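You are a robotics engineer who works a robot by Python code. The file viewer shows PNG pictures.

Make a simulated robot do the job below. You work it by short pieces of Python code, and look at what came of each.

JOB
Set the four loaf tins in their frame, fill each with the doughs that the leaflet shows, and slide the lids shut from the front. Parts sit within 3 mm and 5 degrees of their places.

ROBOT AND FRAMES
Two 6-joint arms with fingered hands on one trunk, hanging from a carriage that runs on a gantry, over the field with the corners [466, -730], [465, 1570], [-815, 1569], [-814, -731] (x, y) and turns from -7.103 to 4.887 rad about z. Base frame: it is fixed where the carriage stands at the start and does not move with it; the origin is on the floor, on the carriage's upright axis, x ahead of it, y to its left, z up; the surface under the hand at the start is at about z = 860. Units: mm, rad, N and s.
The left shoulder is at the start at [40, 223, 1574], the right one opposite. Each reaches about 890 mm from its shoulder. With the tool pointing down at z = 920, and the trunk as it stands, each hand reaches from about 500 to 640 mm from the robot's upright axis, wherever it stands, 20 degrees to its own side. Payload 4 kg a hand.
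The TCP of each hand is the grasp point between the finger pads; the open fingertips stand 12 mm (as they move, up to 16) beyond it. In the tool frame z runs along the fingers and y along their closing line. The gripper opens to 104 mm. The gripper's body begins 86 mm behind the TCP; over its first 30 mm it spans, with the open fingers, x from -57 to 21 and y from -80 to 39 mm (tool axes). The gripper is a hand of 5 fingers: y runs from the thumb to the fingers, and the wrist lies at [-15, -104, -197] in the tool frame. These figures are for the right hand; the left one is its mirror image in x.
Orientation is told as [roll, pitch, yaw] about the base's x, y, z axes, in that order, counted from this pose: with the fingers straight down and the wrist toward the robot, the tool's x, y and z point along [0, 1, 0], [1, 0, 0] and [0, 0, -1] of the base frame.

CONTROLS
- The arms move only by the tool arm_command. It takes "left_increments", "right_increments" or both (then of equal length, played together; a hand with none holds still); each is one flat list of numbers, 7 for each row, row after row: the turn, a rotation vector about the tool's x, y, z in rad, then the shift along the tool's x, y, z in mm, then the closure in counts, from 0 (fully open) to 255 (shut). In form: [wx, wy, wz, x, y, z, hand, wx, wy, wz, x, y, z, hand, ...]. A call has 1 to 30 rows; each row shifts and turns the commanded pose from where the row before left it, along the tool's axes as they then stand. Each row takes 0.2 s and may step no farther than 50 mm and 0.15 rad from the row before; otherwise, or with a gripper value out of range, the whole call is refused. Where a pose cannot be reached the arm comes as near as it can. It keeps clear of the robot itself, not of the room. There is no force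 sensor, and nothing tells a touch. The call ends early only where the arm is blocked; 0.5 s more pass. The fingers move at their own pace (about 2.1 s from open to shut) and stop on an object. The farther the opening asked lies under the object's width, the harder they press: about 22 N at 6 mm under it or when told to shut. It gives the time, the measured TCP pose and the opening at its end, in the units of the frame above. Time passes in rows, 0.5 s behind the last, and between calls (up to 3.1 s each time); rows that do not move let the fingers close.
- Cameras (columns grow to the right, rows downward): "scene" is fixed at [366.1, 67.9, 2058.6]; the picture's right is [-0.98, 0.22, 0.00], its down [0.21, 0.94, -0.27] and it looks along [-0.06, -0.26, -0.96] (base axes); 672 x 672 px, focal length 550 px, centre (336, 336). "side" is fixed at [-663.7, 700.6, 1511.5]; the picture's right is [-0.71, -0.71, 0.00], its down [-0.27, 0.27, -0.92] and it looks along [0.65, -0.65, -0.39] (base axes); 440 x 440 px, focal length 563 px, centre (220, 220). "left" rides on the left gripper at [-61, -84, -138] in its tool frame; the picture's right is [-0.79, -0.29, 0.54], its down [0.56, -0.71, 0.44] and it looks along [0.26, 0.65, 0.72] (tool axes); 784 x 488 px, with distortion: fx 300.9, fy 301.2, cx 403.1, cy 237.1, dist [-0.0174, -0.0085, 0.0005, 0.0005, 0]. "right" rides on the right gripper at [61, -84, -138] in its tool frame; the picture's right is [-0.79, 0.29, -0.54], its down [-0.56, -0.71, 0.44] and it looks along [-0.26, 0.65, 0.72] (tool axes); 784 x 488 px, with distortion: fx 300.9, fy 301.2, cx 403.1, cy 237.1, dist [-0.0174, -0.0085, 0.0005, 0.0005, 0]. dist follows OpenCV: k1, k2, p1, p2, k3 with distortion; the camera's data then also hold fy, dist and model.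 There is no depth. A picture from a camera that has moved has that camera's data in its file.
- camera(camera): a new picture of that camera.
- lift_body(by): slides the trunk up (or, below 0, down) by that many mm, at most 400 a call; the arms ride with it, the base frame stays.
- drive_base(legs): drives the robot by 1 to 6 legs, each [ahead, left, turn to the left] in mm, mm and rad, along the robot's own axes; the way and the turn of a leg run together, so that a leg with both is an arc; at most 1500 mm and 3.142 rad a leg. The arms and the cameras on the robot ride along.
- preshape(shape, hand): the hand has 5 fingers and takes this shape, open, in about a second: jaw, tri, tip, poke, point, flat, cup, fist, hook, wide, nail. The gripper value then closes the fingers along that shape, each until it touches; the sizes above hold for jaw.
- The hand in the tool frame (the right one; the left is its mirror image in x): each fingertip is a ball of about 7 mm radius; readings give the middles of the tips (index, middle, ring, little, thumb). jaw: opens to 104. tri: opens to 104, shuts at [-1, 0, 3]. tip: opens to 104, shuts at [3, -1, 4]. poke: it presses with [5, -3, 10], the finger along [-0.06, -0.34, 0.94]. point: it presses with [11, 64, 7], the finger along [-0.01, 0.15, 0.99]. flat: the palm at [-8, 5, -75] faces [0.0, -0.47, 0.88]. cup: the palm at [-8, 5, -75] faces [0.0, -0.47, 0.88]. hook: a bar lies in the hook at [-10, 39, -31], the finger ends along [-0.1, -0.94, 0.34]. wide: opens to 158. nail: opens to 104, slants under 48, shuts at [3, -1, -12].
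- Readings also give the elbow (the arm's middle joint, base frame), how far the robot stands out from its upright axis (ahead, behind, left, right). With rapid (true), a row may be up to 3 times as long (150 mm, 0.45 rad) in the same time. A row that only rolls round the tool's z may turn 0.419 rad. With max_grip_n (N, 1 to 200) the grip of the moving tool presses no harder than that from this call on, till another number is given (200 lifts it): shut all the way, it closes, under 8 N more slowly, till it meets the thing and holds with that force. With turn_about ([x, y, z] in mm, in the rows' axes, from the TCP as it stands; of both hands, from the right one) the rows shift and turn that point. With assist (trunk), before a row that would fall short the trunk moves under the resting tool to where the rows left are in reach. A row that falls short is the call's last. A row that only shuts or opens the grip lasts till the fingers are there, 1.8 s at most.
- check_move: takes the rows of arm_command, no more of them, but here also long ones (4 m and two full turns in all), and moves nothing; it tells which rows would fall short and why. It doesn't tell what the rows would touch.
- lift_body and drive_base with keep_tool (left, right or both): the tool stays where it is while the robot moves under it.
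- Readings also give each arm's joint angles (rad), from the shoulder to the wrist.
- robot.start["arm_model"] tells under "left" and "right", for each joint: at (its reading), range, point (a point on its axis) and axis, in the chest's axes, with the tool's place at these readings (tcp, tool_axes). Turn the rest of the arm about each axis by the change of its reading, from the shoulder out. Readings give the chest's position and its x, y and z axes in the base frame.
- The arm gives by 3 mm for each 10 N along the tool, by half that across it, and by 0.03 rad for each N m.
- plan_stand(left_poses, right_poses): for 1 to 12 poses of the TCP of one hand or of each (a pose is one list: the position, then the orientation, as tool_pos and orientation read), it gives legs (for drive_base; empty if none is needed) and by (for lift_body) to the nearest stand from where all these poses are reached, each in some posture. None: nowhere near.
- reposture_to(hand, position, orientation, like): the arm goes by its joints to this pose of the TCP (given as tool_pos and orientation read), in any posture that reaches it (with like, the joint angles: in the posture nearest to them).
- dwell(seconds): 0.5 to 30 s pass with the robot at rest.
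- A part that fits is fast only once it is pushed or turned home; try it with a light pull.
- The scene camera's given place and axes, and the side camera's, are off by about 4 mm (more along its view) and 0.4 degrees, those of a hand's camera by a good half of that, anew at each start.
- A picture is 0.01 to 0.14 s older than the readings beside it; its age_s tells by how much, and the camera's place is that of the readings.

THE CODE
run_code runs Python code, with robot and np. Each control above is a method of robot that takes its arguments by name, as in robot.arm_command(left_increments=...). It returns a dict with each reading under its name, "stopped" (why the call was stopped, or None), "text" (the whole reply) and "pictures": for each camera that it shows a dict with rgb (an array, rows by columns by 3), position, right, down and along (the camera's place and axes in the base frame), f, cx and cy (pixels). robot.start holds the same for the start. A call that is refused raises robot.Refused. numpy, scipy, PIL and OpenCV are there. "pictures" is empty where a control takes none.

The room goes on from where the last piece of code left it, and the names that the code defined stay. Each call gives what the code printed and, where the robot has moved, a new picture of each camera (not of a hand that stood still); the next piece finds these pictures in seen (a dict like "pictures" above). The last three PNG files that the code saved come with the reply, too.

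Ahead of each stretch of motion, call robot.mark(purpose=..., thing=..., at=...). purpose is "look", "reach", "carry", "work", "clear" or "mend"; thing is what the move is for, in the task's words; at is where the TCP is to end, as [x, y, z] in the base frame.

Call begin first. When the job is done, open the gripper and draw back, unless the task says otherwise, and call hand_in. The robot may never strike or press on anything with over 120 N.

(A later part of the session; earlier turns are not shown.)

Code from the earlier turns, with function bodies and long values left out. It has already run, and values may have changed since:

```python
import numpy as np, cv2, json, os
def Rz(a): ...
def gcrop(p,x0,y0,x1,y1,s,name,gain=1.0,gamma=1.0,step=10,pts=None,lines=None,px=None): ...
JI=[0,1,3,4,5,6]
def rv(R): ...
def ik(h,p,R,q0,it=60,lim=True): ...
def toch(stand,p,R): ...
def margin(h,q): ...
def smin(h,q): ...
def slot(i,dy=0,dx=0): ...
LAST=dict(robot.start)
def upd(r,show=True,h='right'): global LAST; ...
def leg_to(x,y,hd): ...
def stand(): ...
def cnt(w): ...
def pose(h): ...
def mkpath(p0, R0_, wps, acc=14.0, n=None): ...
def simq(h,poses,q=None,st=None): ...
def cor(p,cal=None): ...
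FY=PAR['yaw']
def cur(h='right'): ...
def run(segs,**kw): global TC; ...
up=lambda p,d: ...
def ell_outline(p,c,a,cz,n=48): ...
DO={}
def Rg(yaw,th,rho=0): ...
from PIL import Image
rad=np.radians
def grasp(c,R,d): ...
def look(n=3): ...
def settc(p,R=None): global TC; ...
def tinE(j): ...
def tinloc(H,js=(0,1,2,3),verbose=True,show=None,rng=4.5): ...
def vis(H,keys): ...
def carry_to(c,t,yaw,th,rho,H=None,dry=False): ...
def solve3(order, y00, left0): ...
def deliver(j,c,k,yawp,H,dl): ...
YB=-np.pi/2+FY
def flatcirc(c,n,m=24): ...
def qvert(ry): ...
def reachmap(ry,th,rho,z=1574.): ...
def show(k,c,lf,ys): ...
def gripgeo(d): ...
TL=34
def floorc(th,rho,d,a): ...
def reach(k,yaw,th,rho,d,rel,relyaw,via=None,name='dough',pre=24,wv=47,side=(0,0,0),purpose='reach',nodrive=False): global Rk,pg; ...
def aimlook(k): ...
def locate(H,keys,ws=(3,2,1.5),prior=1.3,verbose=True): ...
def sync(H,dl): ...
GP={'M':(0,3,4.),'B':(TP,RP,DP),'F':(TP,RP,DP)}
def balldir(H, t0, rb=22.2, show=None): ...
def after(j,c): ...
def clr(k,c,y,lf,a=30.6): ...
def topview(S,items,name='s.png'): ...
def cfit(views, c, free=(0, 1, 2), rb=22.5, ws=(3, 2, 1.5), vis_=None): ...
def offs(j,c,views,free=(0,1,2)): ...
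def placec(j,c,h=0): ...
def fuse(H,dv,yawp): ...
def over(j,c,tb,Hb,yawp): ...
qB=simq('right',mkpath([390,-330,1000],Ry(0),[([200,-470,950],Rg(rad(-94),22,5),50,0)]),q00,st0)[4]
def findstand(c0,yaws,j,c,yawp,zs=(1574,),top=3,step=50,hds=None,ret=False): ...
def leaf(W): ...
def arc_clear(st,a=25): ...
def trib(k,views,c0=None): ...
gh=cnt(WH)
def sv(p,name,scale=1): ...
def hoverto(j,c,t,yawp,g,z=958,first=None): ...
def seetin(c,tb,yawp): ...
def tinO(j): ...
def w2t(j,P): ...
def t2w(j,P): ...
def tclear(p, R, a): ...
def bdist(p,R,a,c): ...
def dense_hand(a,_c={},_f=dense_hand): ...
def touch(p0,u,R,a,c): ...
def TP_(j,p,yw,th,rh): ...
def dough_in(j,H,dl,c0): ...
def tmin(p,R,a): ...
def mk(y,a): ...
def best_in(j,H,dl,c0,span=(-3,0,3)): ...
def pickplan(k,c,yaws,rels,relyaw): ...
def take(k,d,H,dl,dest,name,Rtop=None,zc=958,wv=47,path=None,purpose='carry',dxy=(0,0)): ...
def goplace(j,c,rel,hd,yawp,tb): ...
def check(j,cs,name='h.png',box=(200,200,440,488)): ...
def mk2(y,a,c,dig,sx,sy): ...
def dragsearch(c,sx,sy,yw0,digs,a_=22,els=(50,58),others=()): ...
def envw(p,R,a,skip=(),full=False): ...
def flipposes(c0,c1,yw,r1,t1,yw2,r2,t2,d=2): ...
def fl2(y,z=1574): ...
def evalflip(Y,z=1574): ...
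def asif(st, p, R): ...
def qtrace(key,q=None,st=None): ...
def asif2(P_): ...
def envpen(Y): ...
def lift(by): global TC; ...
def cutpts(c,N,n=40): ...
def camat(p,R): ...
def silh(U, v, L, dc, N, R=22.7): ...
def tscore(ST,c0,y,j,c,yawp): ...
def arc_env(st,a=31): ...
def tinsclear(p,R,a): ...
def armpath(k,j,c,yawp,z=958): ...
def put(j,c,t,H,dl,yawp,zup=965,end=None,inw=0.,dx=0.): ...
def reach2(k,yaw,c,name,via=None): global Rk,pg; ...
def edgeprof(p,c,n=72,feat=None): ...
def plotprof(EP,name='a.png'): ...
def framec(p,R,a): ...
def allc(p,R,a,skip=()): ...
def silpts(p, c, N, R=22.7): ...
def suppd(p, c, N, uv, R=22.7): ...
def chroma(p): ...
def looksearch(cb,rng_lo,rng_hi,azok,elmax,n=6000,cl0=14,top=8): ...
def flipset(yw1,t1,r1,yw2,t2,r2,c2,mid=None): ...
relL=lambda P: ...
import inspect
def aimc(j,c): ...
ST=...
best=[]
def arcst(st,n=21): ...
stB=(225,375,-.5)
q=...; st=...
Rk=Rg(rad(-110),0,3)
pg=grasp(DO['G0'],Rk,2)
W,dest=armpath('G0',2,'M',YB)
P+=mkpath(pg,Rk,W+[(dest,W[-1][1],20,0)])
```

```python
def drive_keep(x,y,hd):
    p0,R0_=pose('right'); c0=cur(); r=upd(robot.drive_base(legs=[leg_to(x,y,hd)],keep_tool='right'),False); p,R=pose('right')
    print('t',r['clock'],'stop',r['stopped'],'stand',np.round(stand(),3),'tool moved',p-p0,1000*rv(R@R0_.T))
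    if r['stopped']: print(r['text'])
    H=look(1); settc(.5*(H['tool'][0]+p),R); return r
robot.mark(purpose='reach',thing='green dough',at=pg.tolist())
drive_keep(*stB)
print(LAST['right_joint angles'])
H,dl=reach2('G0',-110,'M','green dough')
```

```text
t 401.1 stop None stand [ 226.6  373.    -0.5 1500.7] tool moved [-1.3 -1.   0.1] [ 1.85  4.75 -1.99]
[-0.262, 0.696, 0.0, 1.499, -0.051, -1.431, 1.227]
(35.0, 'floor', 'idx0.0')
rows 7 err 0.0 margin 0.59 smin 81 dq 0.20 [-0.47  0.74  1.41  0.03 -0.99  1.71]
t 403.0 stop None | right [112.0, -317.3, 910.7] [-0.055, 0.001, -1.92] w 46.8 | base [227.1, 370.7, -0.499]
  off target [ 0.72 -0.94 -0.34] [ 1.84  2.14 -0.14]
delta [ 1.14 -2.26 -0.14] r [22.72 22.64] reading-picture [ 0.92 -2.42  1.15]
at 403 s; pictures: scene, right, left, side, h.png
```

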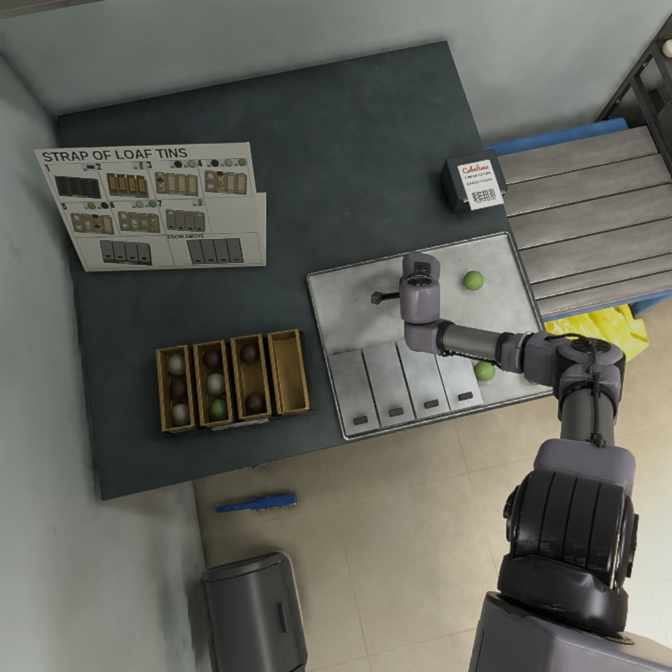

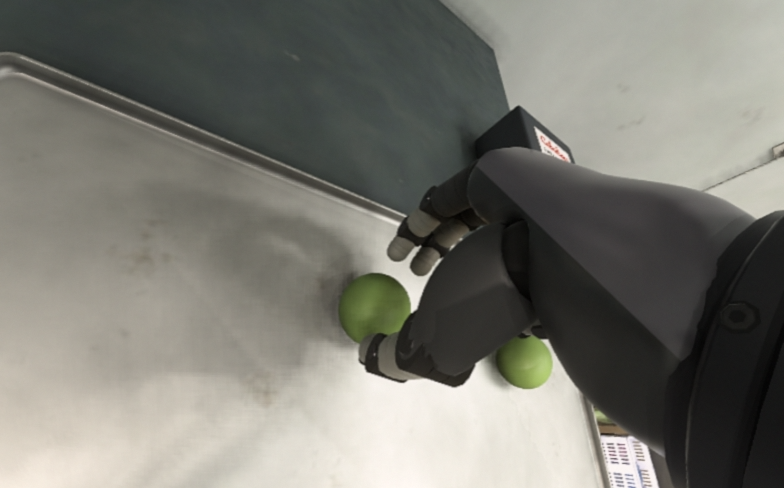

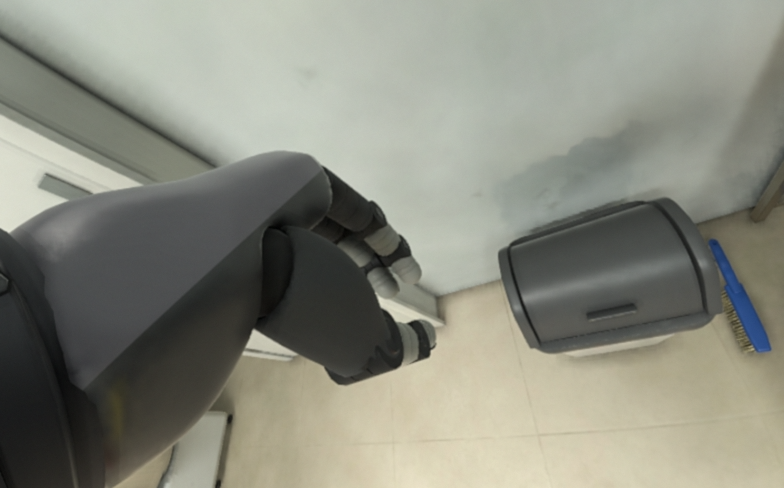

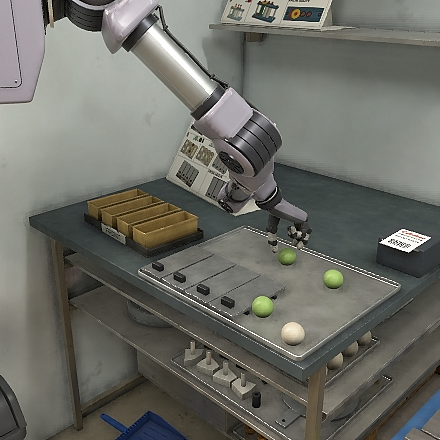

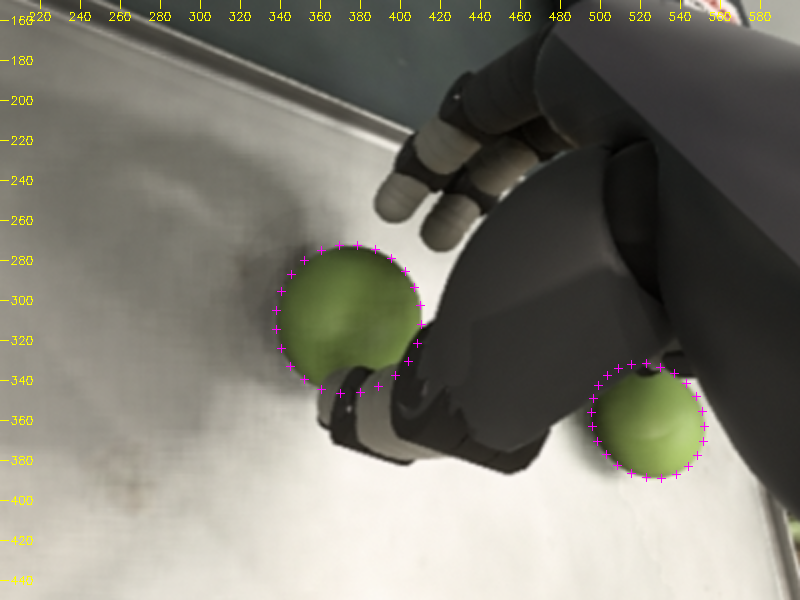

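```python
W,dest=armpath('G0',2,'M',YB)
Hb,tb=take('G0',2,H,dl,dest,'green dough',path=W)
H,t,dl=seetin('M',tb,YB); print(t,dl)
```

```text
path clear (22.9, 'tins', 'idx0.0')
rows 5 err 0.0 margin 0.71 smin 112 dq 0.04 [-0.41  0.68  1.3  -0.03 -0.93  1.68]
t 405.2 stop None | right [110.5, -315.3, 888.3] [-0.055, 0.001, -1.92] w 37.7 | base [227.1, 370.7, -0.499]
  off target [0.4  0.63 1.23] [ 1.84  2.14 -0.14]
[[8.0, 25.7, 3.9], [-10.3, 25.0, 3.0], [-26.4, -6.8, -60.8], [-42.2, -9.8, -65.7], [-0.4, -27.1, 3.7]] 37.7
ball in tool [-0.35 -0.04  6.14] r 22.24 n 51 med 0.99
   -> [-0.34 -0.06  6.11]
rows 14 err 0.0 margin 0.39 smin 89 dq 0.12 [ 0.24 -0.01  1.28 -0.63 -1.31  1.23]
t 408.5 stop None | right [493.9, -190.9, 965.3] [-0.054, -0.001, -1.644] w 35.8 | base [227.1, 370.7, -0.499]
  off target [-1.27 -1.43  1.85] [-0.88  1.71 -3.2 ]
[[8.3, 23.7, 3.8], [-9.3, 23.7, 2.2], [-26.6, -5.6, -64.7], [-42.8, -8.1, -70.1], [0.2, -25.3, 1.9]] 35.8
ball in tool [ 1.48 -0.28  7.07] r 20.23 n 58 med 0.65
   -> [ 1.36 -0.11  7.36]
ball in tool [ 1.18 -0.32  6.97] r 20.5 n 57 med 0.67
   -> [ 1.05 -0.13  7.3 ]
tin delta [ 2.6 -2.4 -1.4] n 277 score 0.76
reading-picture [ 0.68 -1.36 -1.86] used [ 2.35 -2.39 -0.78]
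[ 0.08 -0.08  6.47] [ 2.35 -2.39 -0.78]
at 409 s; pictures: scene, right, side, h.png, t.png
```

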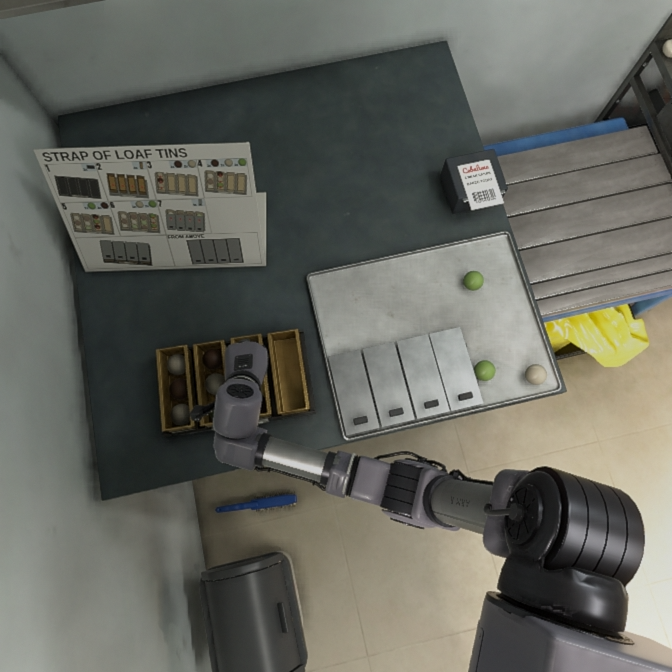

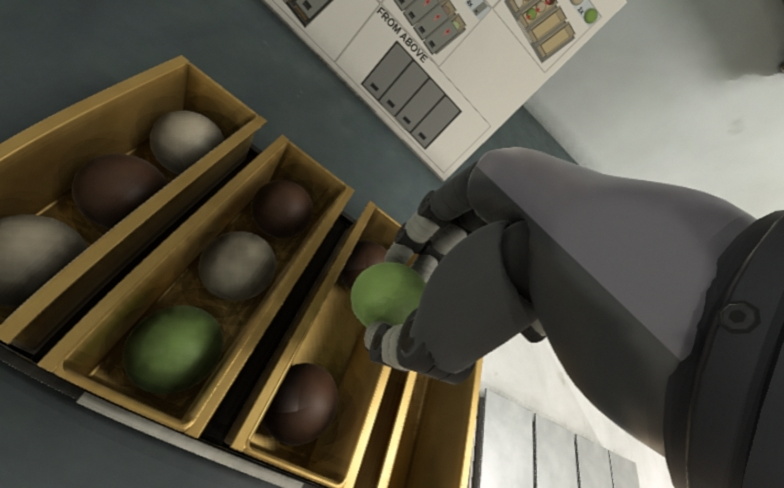

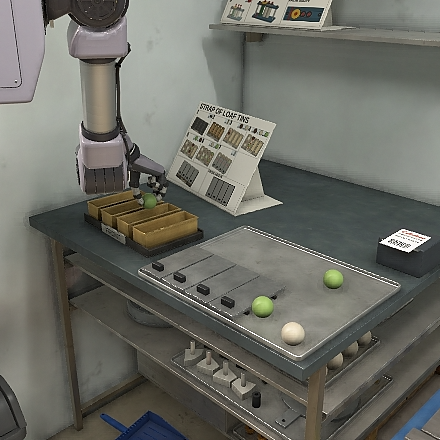

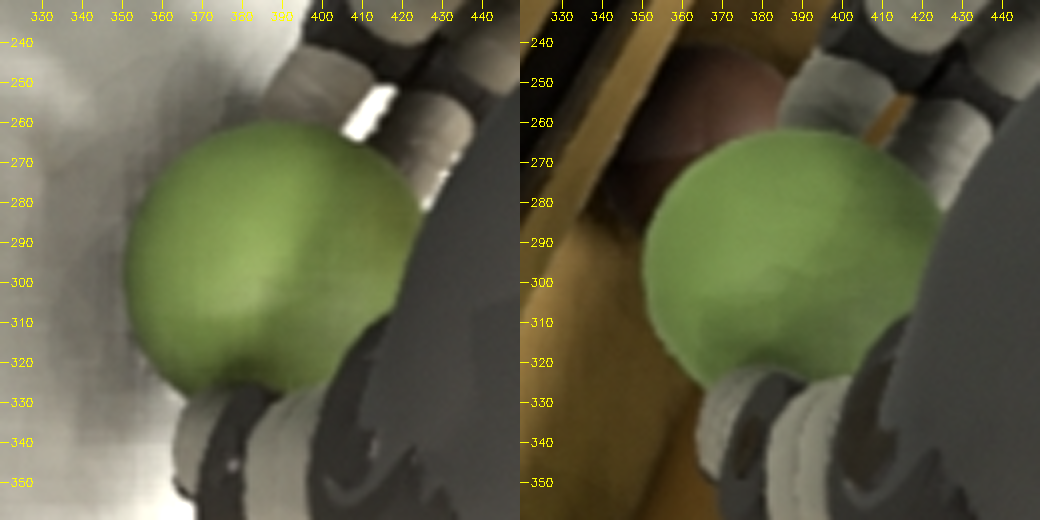

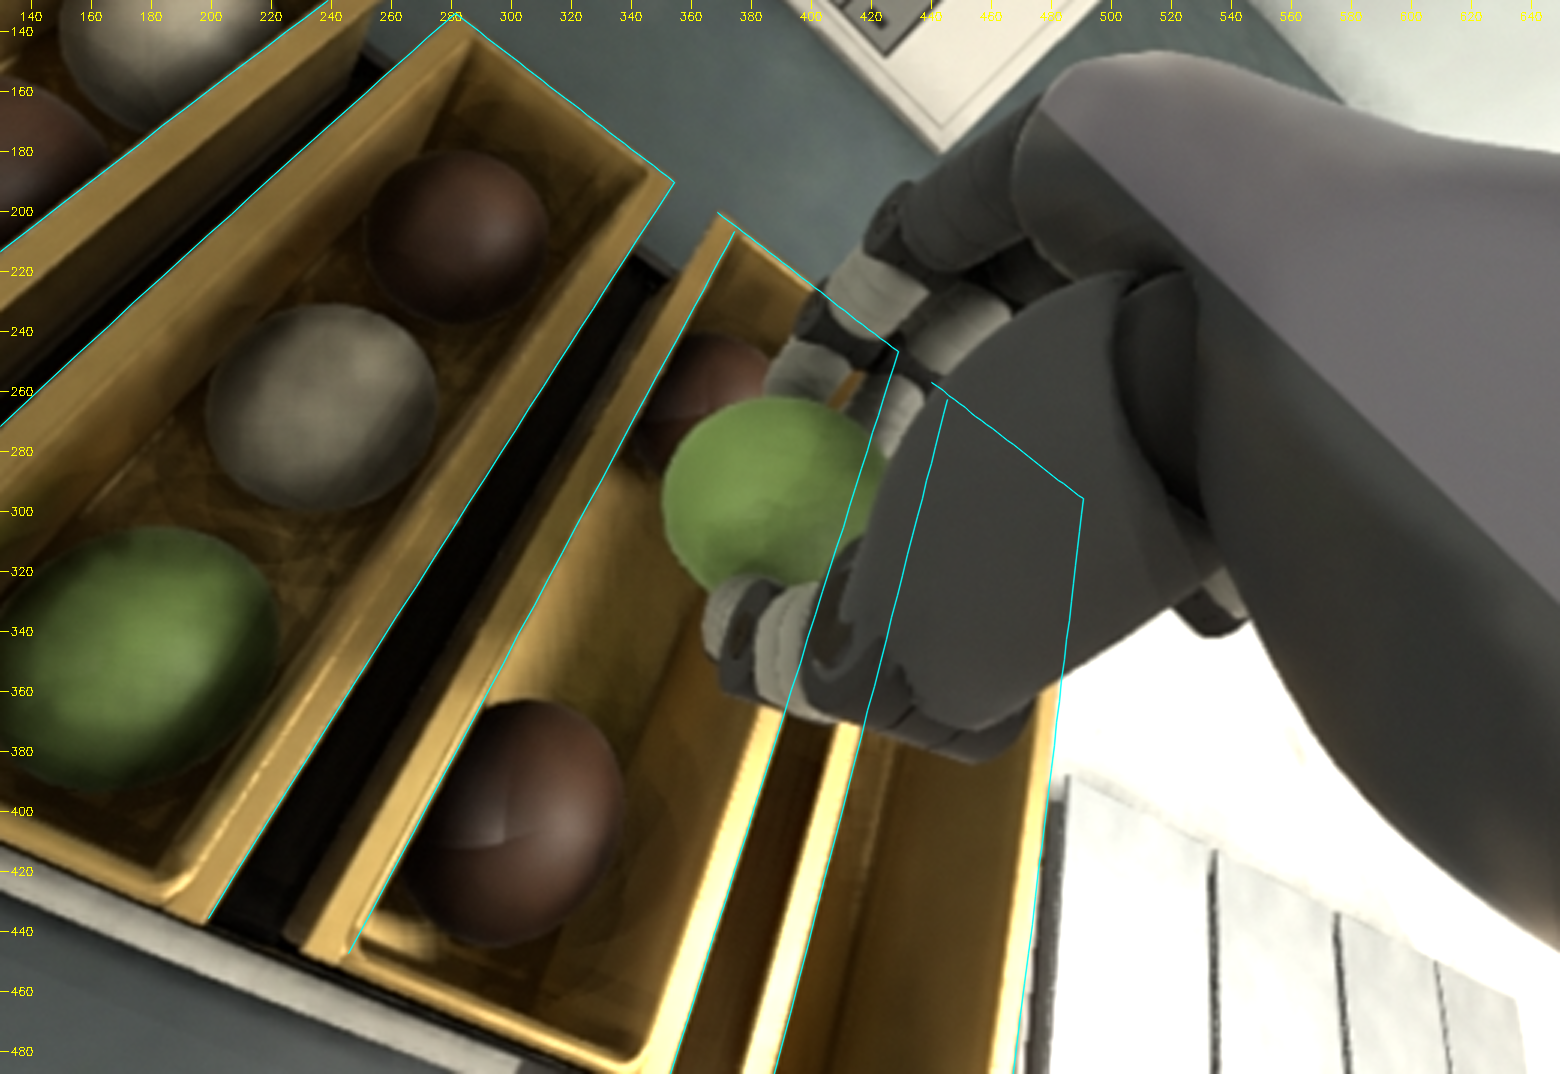

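```python
def put(j,c,t,H,dl,yawp,zup=965,end=None,inw=0.,dx=0.,dy=0.):
    sync(H,dl); th,rho,d=GP[c]; R=Rg(yawp,0 if c=='M' else TL,rho)
    b=aimc(j,c)-[0,0,np.clip((t[2]-3.5-d)*.7,-3,2)]+Rz(FY)@[dx,dy+inw*{'B':1,'F':-1,'M':0}[c],0]; pp=b-R@t; g=cnt(41 if c=='M' else 42.5)
    run([([(up(pp,944-b[2]),R,22,8),(up(pp,12),R,20,0),(pp,R,9,0)],gh)]); put.H=look(2); put.pp=pp
    dv=tinloc(put.H,rng=4); e=put.H['tool'][0]+fuse(put.H,dv,yawp)-pp; put.e=e; print('at release: off',Rz(-FY)@e,'reading',Rz(-FY)@(pose('right')[0]-pp),LAST['right_gripper_width'])
    pre=[]
    if 2<np.linalg.norm(e[:2])<4.5: settc(pp+e*[.6,.6,0]); pre=[([(pp,R,4,0)],gh)]
    q=pp-(30 if c=='M' else 24)*R[:,2]; top=np.r_[q[:2],zup+11]; w=[(q,R,14,10),(top,R,35,0)]
    if end is not None: w=[(q,R,14,10),(np.r_[q[:2],950],R,30,15),(*end,35,0)]; top=end[0]
    if pre: run(pre)
    robot.mark(purpose='clear',thing='dough',at=np.array(top).tolist())
    run([(1,g),(2,g),(w,g)],max_grip_n=6)
endp=(np.r_[slot(2,-5,-45),972],Rg(YB,8,3))
put(2,'M',t,H,dl,YB,end=endp,dx=.3)
H,dl=check(2,'BMF',box=(180,170,420,488))
```

```text
rows 5 err 0.0 margin 0.40 smin 104 dq 0.07 [ 0.26 -0.    1.03 -0.67 -1.13  1.37]
t 409.9 stop None | right [492.2, -187.7, 901.8] [-0.05, 0.001, -1.645] w 35.6 | base [227.1, 370.7, -0.499]
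  off target [-2.39  2.53 -0.29] [ 0.83 -2.43 -4.2 ]
tin delta [ 2.  -1.1 -0.2] n 215 score 0.75
at release: off [0.07 0.48 0.16] reading [-2.56  2.36 -0.29] 35.6
rows 9 err 0.0 margin 0.40 smin 104 dq 0.12 [ 0.08  0.01  1.43 -0.76 -1.26  1.27]
t 412.7 stop None | right [446.0, -187.1, 970.0] [-0.048, -0.138, -1.636] w 40.5 | base [227.1, 370.7, -0.499]
  off target [-1.56  3.26 -2.  ] [ 1.12 -4.91 -1.89]
tin delta [ 0.4 -1.6  0.1] n 300 score 0.76
2 B [ 1.1 -2.4] votes 6
2 M [1.2 0.8] votes 6
2 F [-0.1 -0.6] votes 3
at 413 s; pictures: scene, right, side, h.png
```

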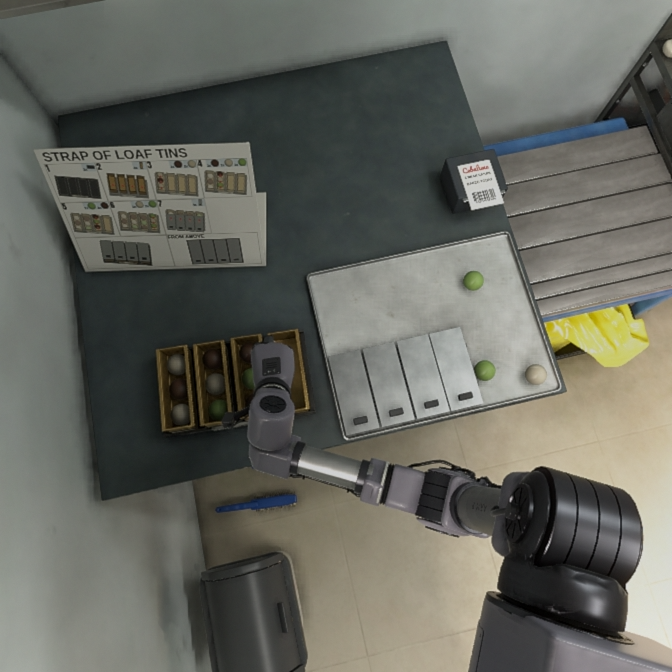

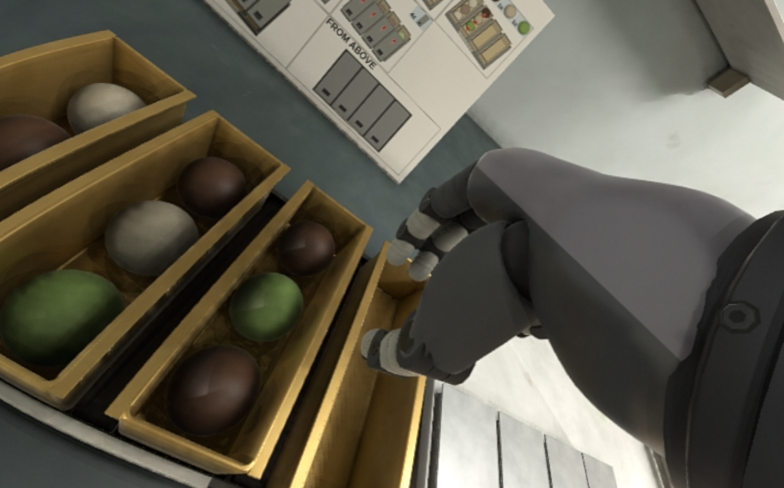

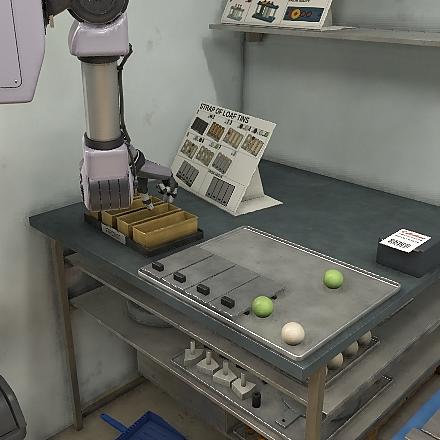

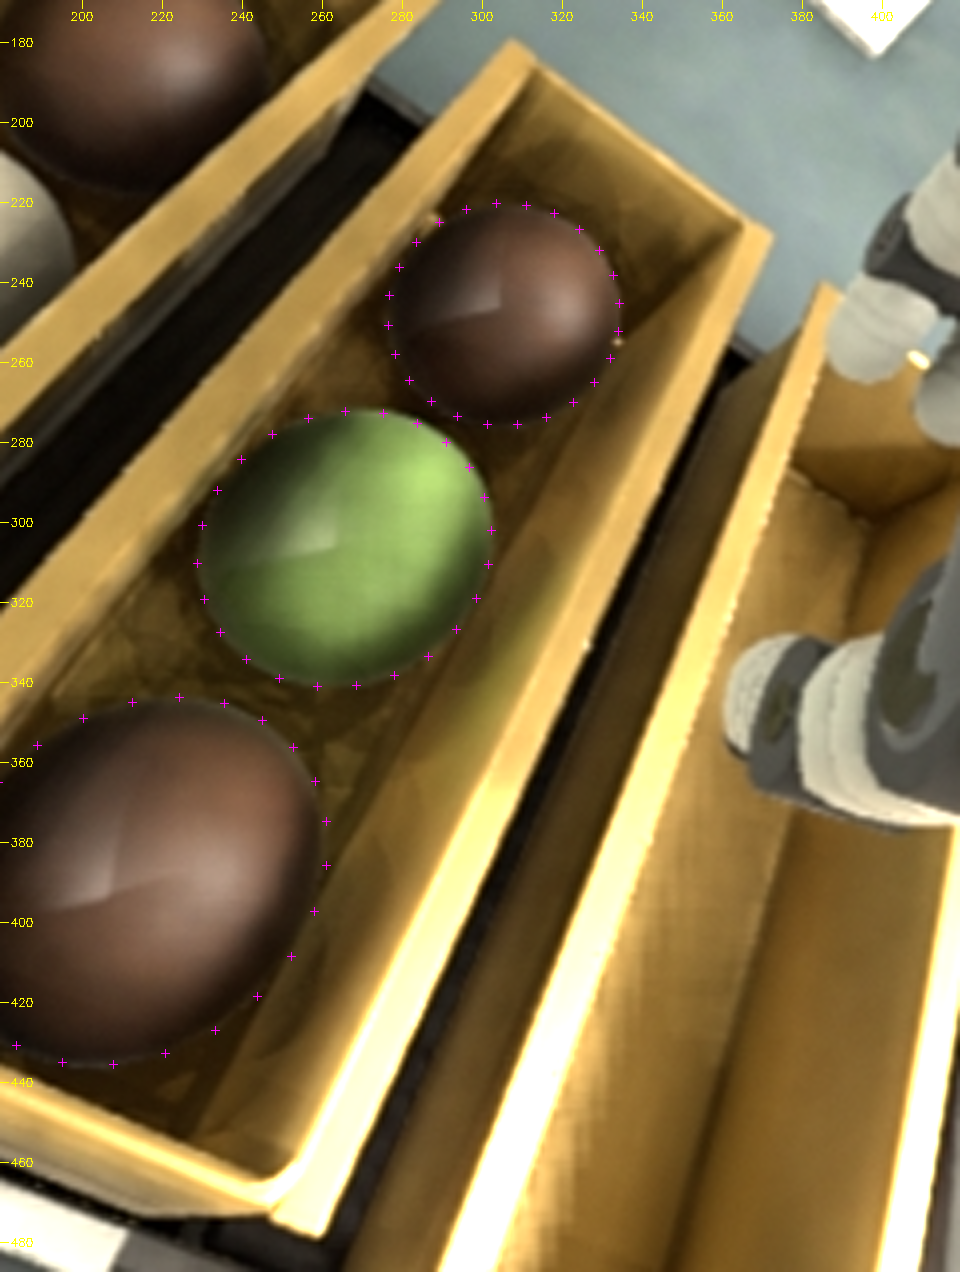

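```python
H2=H
for js in ([2],[1],[3],[1,2]):
    try:
        d_=tinloc(H2,js=js,rng=4,show='t.png' if js==[2] else None)
        if js==[2]:
            for c,y in (('B',-56),('M',0),('F',56)): print(c,best_in(2,H2,d_,np.array([0,y,889.6])))
    except Exception as e: print(js,e)
```

```text
tin delta [ 0.6 -1.2  0.2] n 111 score 0.81
B (array([  1.19, -58.06, 889.6 ]), 5)
M (array([  1.47,   1.05, 889.6 ]), 6)
F (array([  0.08,  55.75, 889.6 ]), 3)
tin delta [ 0.1 -1.6  0.6] n 98 score 0.88
tin delta [ 0.1 -0.2  0.1] n 29 score 0.71
tin delta [ 0.4 -1.3  0.2] n 209 score 0.78
at 413 s; pictures: t.png
```

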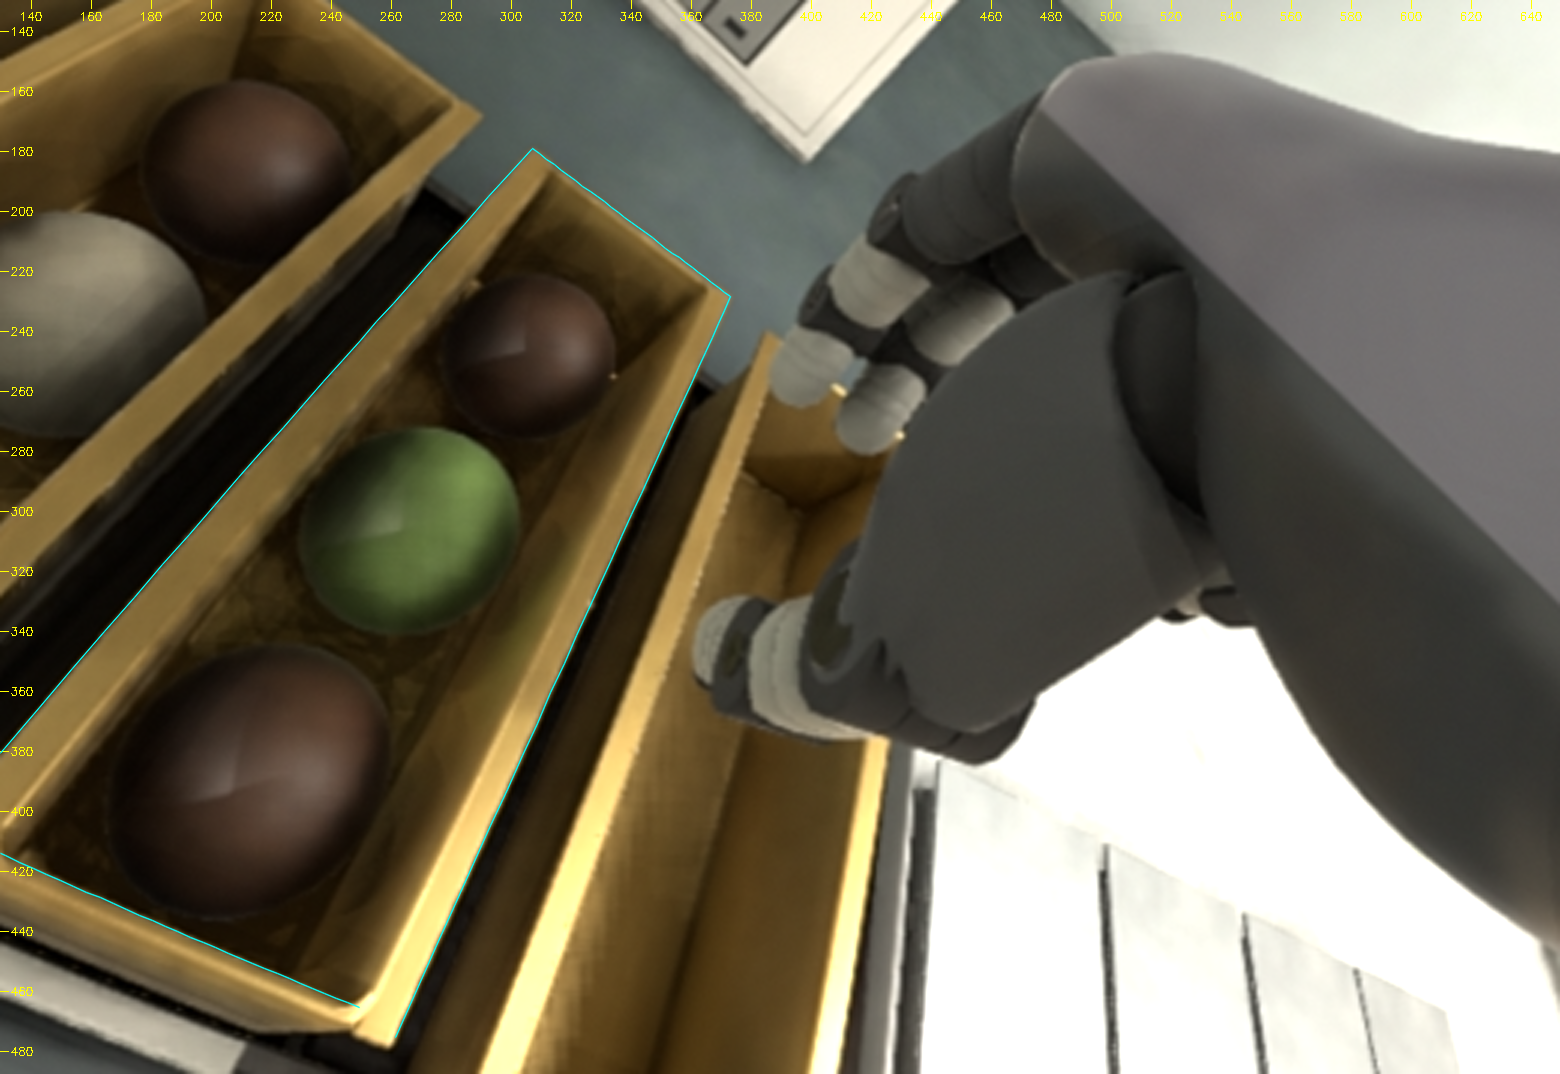

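```python
sync(H2,np.array([.5,-1.4,.1])*.6)
th,rho,d=GP['B']
for y in (-110,-125,-140):
    Rk=Rg(rad(y),th,rho); pg=grasp(DO['G1'],Rk,d)
    P=mkpath(*cur(),[(pg-80*Rk[:,2],Rk,45,40),(pg,Rk,25,0)]); W,dest=armpath('G1',3,'B',YB); P2=mkpath(pg,Rk,W+[(dest,Rg(YB,TL,6),20,0)])
    print(y,envw(pg,Rk,31,('G1',)),np.round(simq('right',P+P2)[:4],2),len(P2))
```

```text
path clear (14.1, 'tins', 'th0.0')
-110 (-0.4, 'floor', 'th0.0') [ 0.04  0.24 81.1   0.16] 18
path clear (14.1, 'tins', 'th0.0')
-125 (-0.4, 'floor', 'th0.0') [ 0.03  0.4  83.25  0.16] 18
path clear (14.1, 'tins', 'th0.0')
-140 (-0.4, 'floor', 'th0.0') [ 0.03  0.42 83.25  0.16] 18
at 413 s; pictures: none, as the robot has not moved
```

```python
H,dl=reach2('G1',-125,'B','green dough')
```

```text
(21.8, 'floor', 'th0.0')
rows 15 err 0.0 margin 0.40 smin 103 dq 0.13 [-0.63  0.65  1.25 -0.43 -1.1   2.2 ]
t 416.1 stop None | right [-30.1, -292.0, 907.6] [-0.112, -0.379, -2.134] w 45.7 | base [227.1, 370.7, -0.499]
  off target [ 0.04  0.29 -0.86] [ 1.89 -2.17  5.78]
delta [ 0.8  -1.09 -0.06] r [22.66] reading-picture [1.18 0.18 0.96]
at 416 s; pictures: scene, right, side, h.png
```

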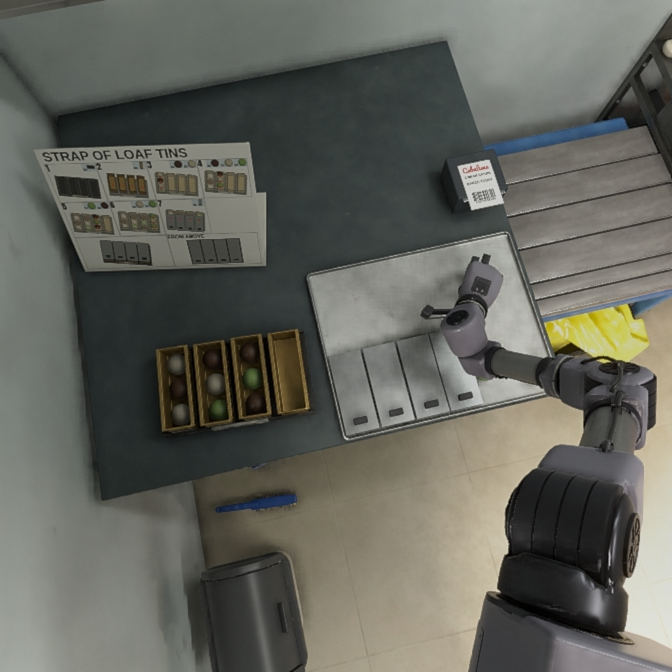

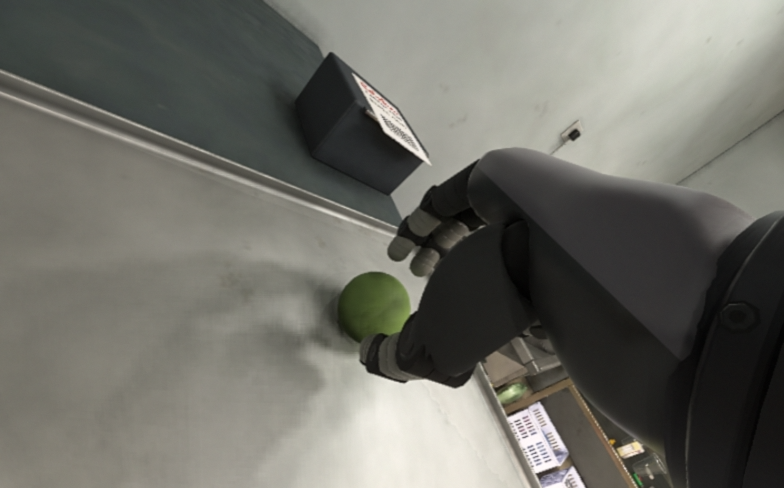

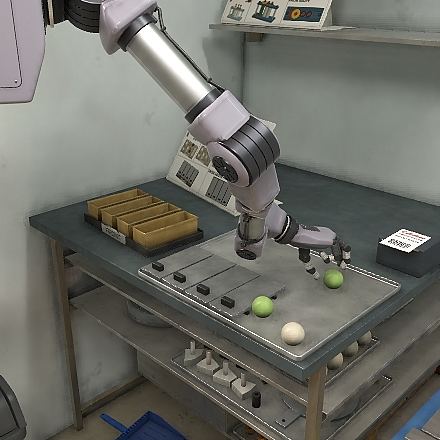

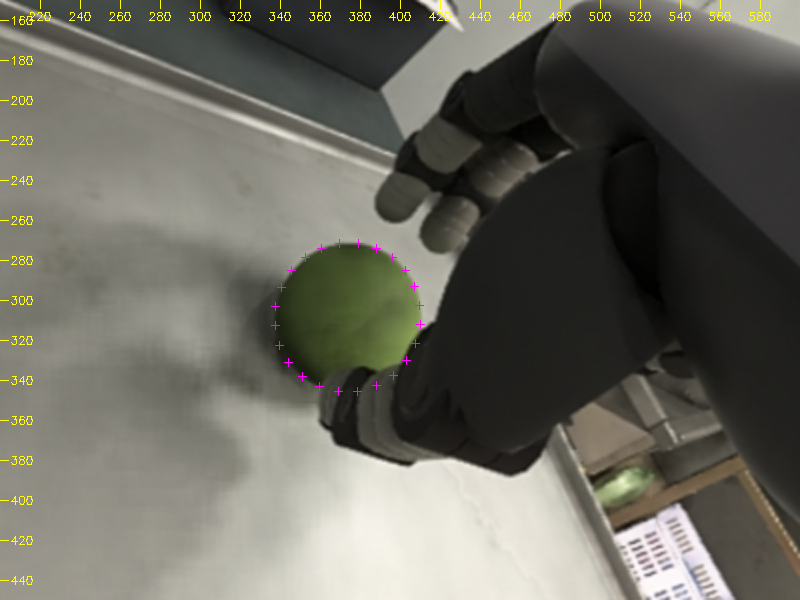

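```python
W,dest=armpath('G1',3,'B',YB)
Hb,tb=take('G1',2,H,dl,dest,'green dough',path=W)
H,t,dl=seetin('B',tb,YB); print(t,dl)
for js in ([3],[2],[1]):
    try: tinloc(H,js=js,rng=4.5)
    except Exception as e: print(e)
```

```text
path clear (14.1, 'tins', 'th0.0')
rows 5 err 0.0 margin 0.55 smin 97 dq 0.06 [-0.55  0.61  1.11 -0.49 -1.01  2.22]
t 418.0 stop None | right [-37.9, -296.4, 886.4] [-0.113, -0.388, -2.134] w 37.1 | base [227.1, 370.7, -0.499]
  off target [-0.69  1.92  0.07] [-5.21  3.44  5.41]
[[8.8, 25.8, 4.6], [-10.7, 26.0, 2.9], [-26.0, -7.4, -59.2], [-41.6, -10.6, -65.8], [-0.1, -25.1, 2.5]] 37.1
ball in tool [-0.23  0.81  5.69] r 22.1 n 45 med 0.3
   -> [-0.4   1.04  6.09]
rows 15 err 0.0 margin 0.42 smin 99 dq 0.14 [ 0.02  0.07  1.3  -1.01 -1.11  1.47]
t 421.7 stop None | right [411.6, -231.4, 965.3] [-0.112, -0.381, -1.599] w 32.0 | base [227.1, 370.7, -0.499]
  off target [-0.37  1.15  2.58] [ 0.74 -0.83 -0.08]
[[7.0, 24.0, 3.0], [-9.9, 22.7, 4.3], [-26.0, -6.8, -56.5], [-42.1, -9.0, -63.4], [-0.8, -26.0, 2.8]] 32.0
ball in tool [-0.1  -1.09  6.87] r 21.47 n 56 med 0.82
   -> [-0.35 -0.75  7.46]
ball in tool [-0.04 -1.11  6.91] r 21.47 n 50 med 0.76
   -> [-0.3  -0.76  7.53]
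tin delta [ 1.5 -2.8  0.4] n 203 score 0.69
reading-picture [-0.37 -0.19  1.16] used [ 1.51 -2.35  0.89]
[-0.37  0.5   6.52] [ 1.51 -2.35  0.89]
tin delta [-4.8 -0.6  1.9] n 46 score 0.56
tin delta [ 1.7 -2.3  0.5] n 80 score 0.8
tin delta [ 1.2 -2.5  0.6] n 54 score 0.86
at 422 s; pictures: scene, right, side, h.png, t.png
```

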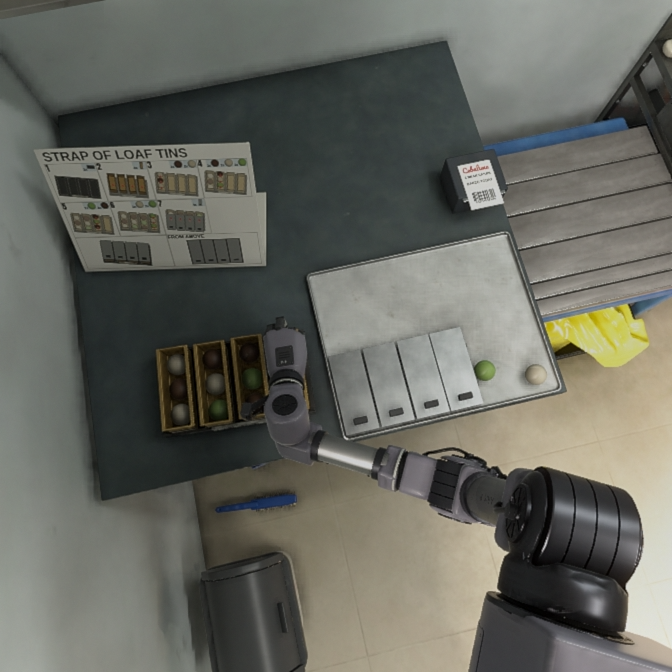

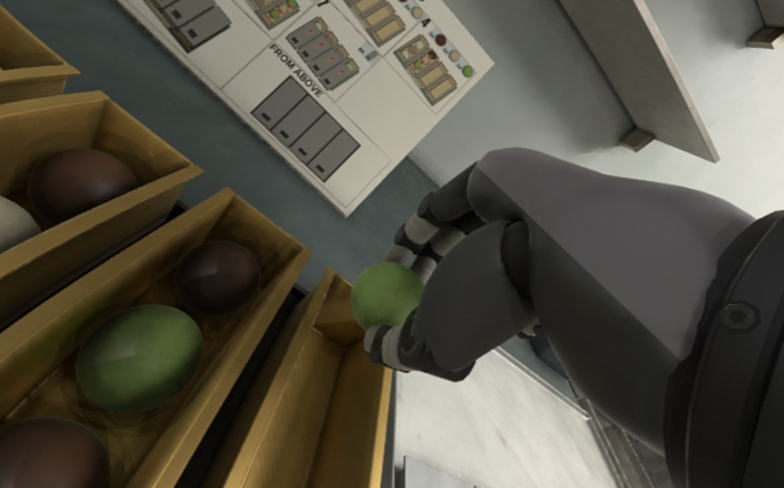

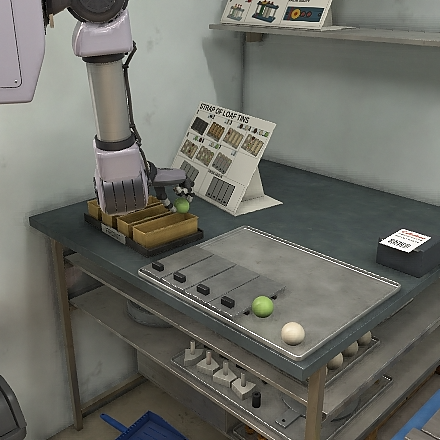

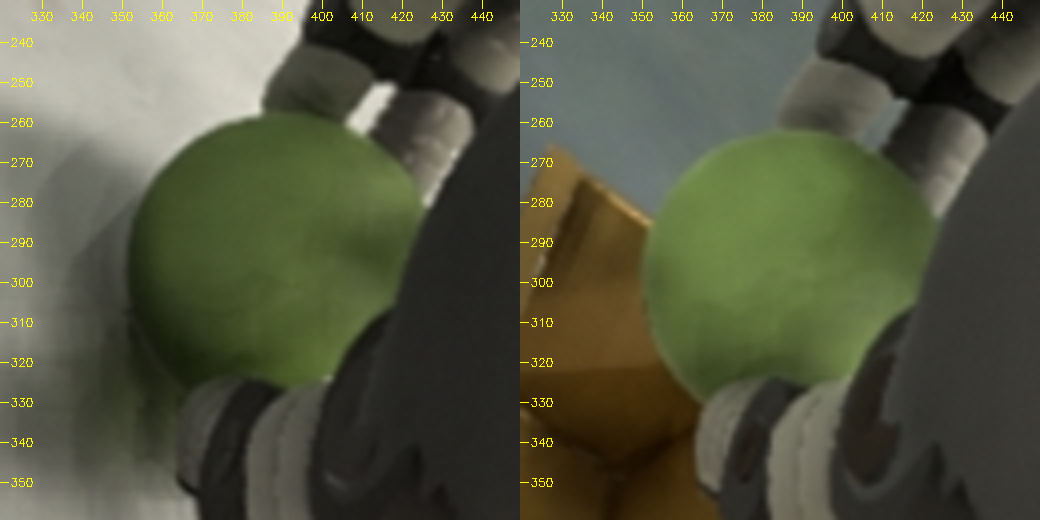

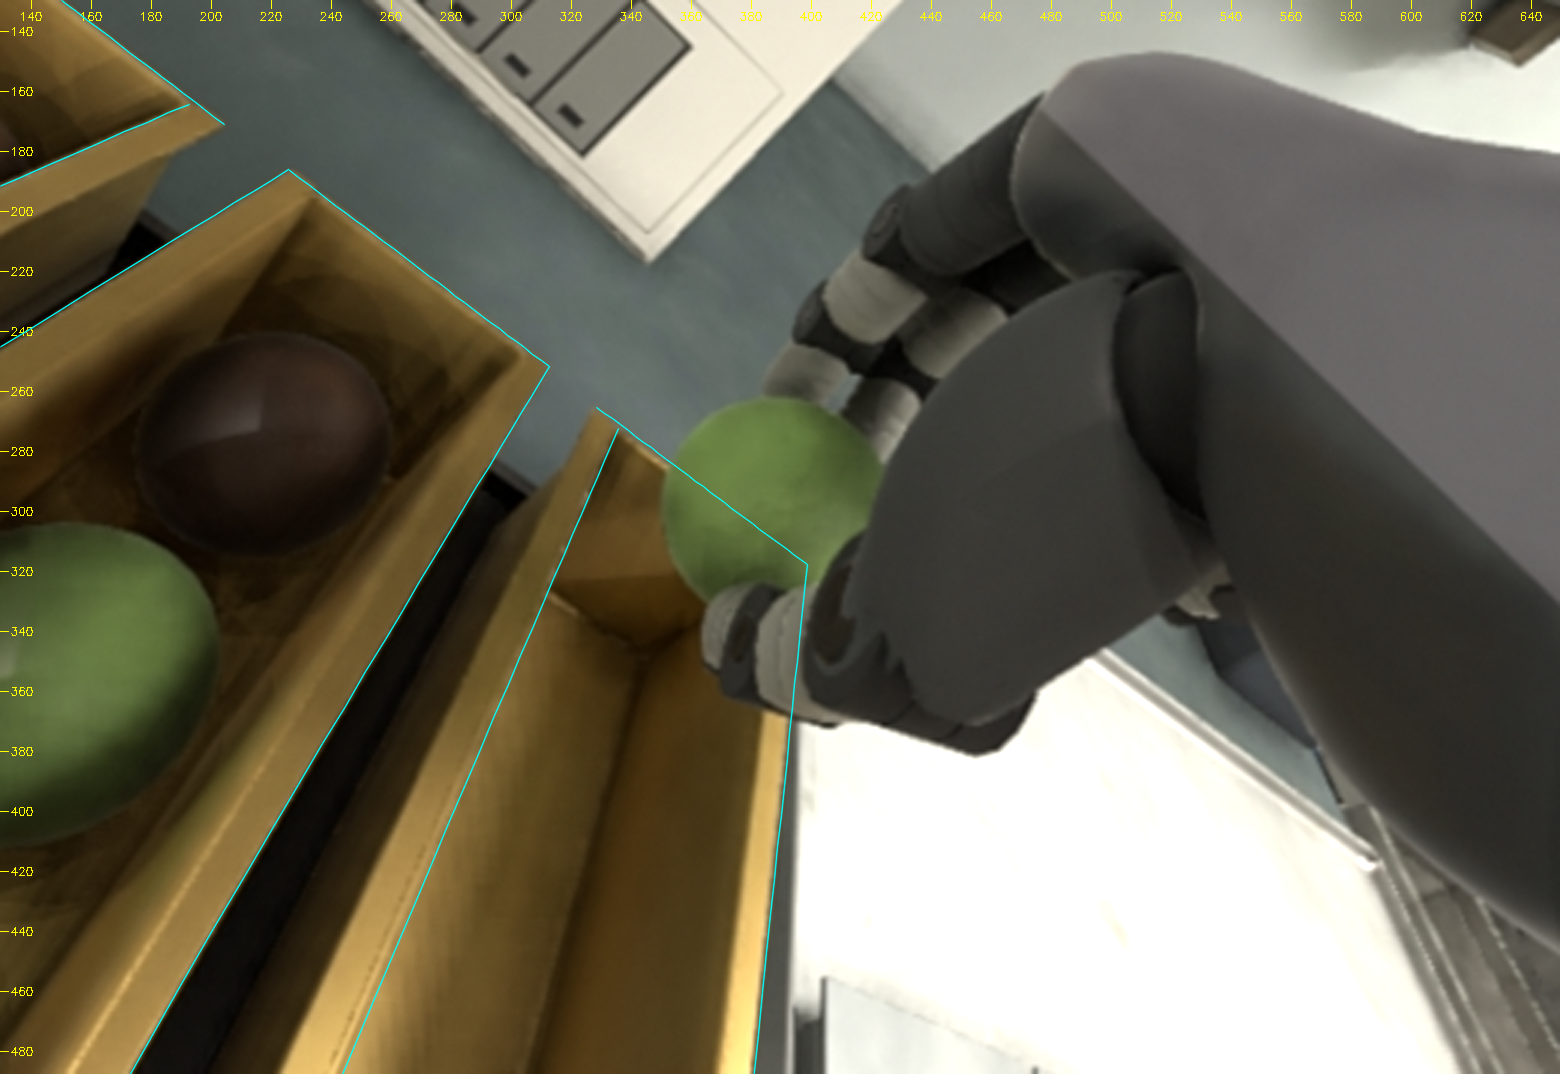

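```python
d2=tinloc(H,js=[2],rng=4)
oB=best_in(2,H,d2,np.array([0,-56,889.6])); oM=best_in(2,H,d2,np.array([0,0,889.6])); print(oB,oM)
E=tinE(3); print(E.keys())
a=gcrop(cor(H),290,245,410,365,7,None,lines=[(E[k][0]-d2,E[k][1]-d2) for k in ('eoB','foL','foR','fiL','fiR')],gain=1.5)
b=gcrop(cor(H),160,220,280,340,7,None,pts=ell_outline(H,t2w(2,oB[0])-d2,22.7,22.6,32)[0],gain=2.5)
Image.fromarray(np.hstack([a,b])).save('h.png')
```

```text
tin delta [ 1.7 -2.3  0.5] n 80 score 0.8
(array([  1.26, -57.89, 889.6 ]), 5) (array([  1.45,   0.96, 889.6 ]), 2)
dict_keys(['foL', 'fiL', 'boL', 'biL', 'foR', 'fiR', 'boR', 'biR', 'eoF', 'eiF', 'boF', 'biF', 'vFL', 'vFR', 'eoB', 'eiB', 'boB', 'biB', 'vBL', 'vBR'])
at 422 s; pictures: h.png
```

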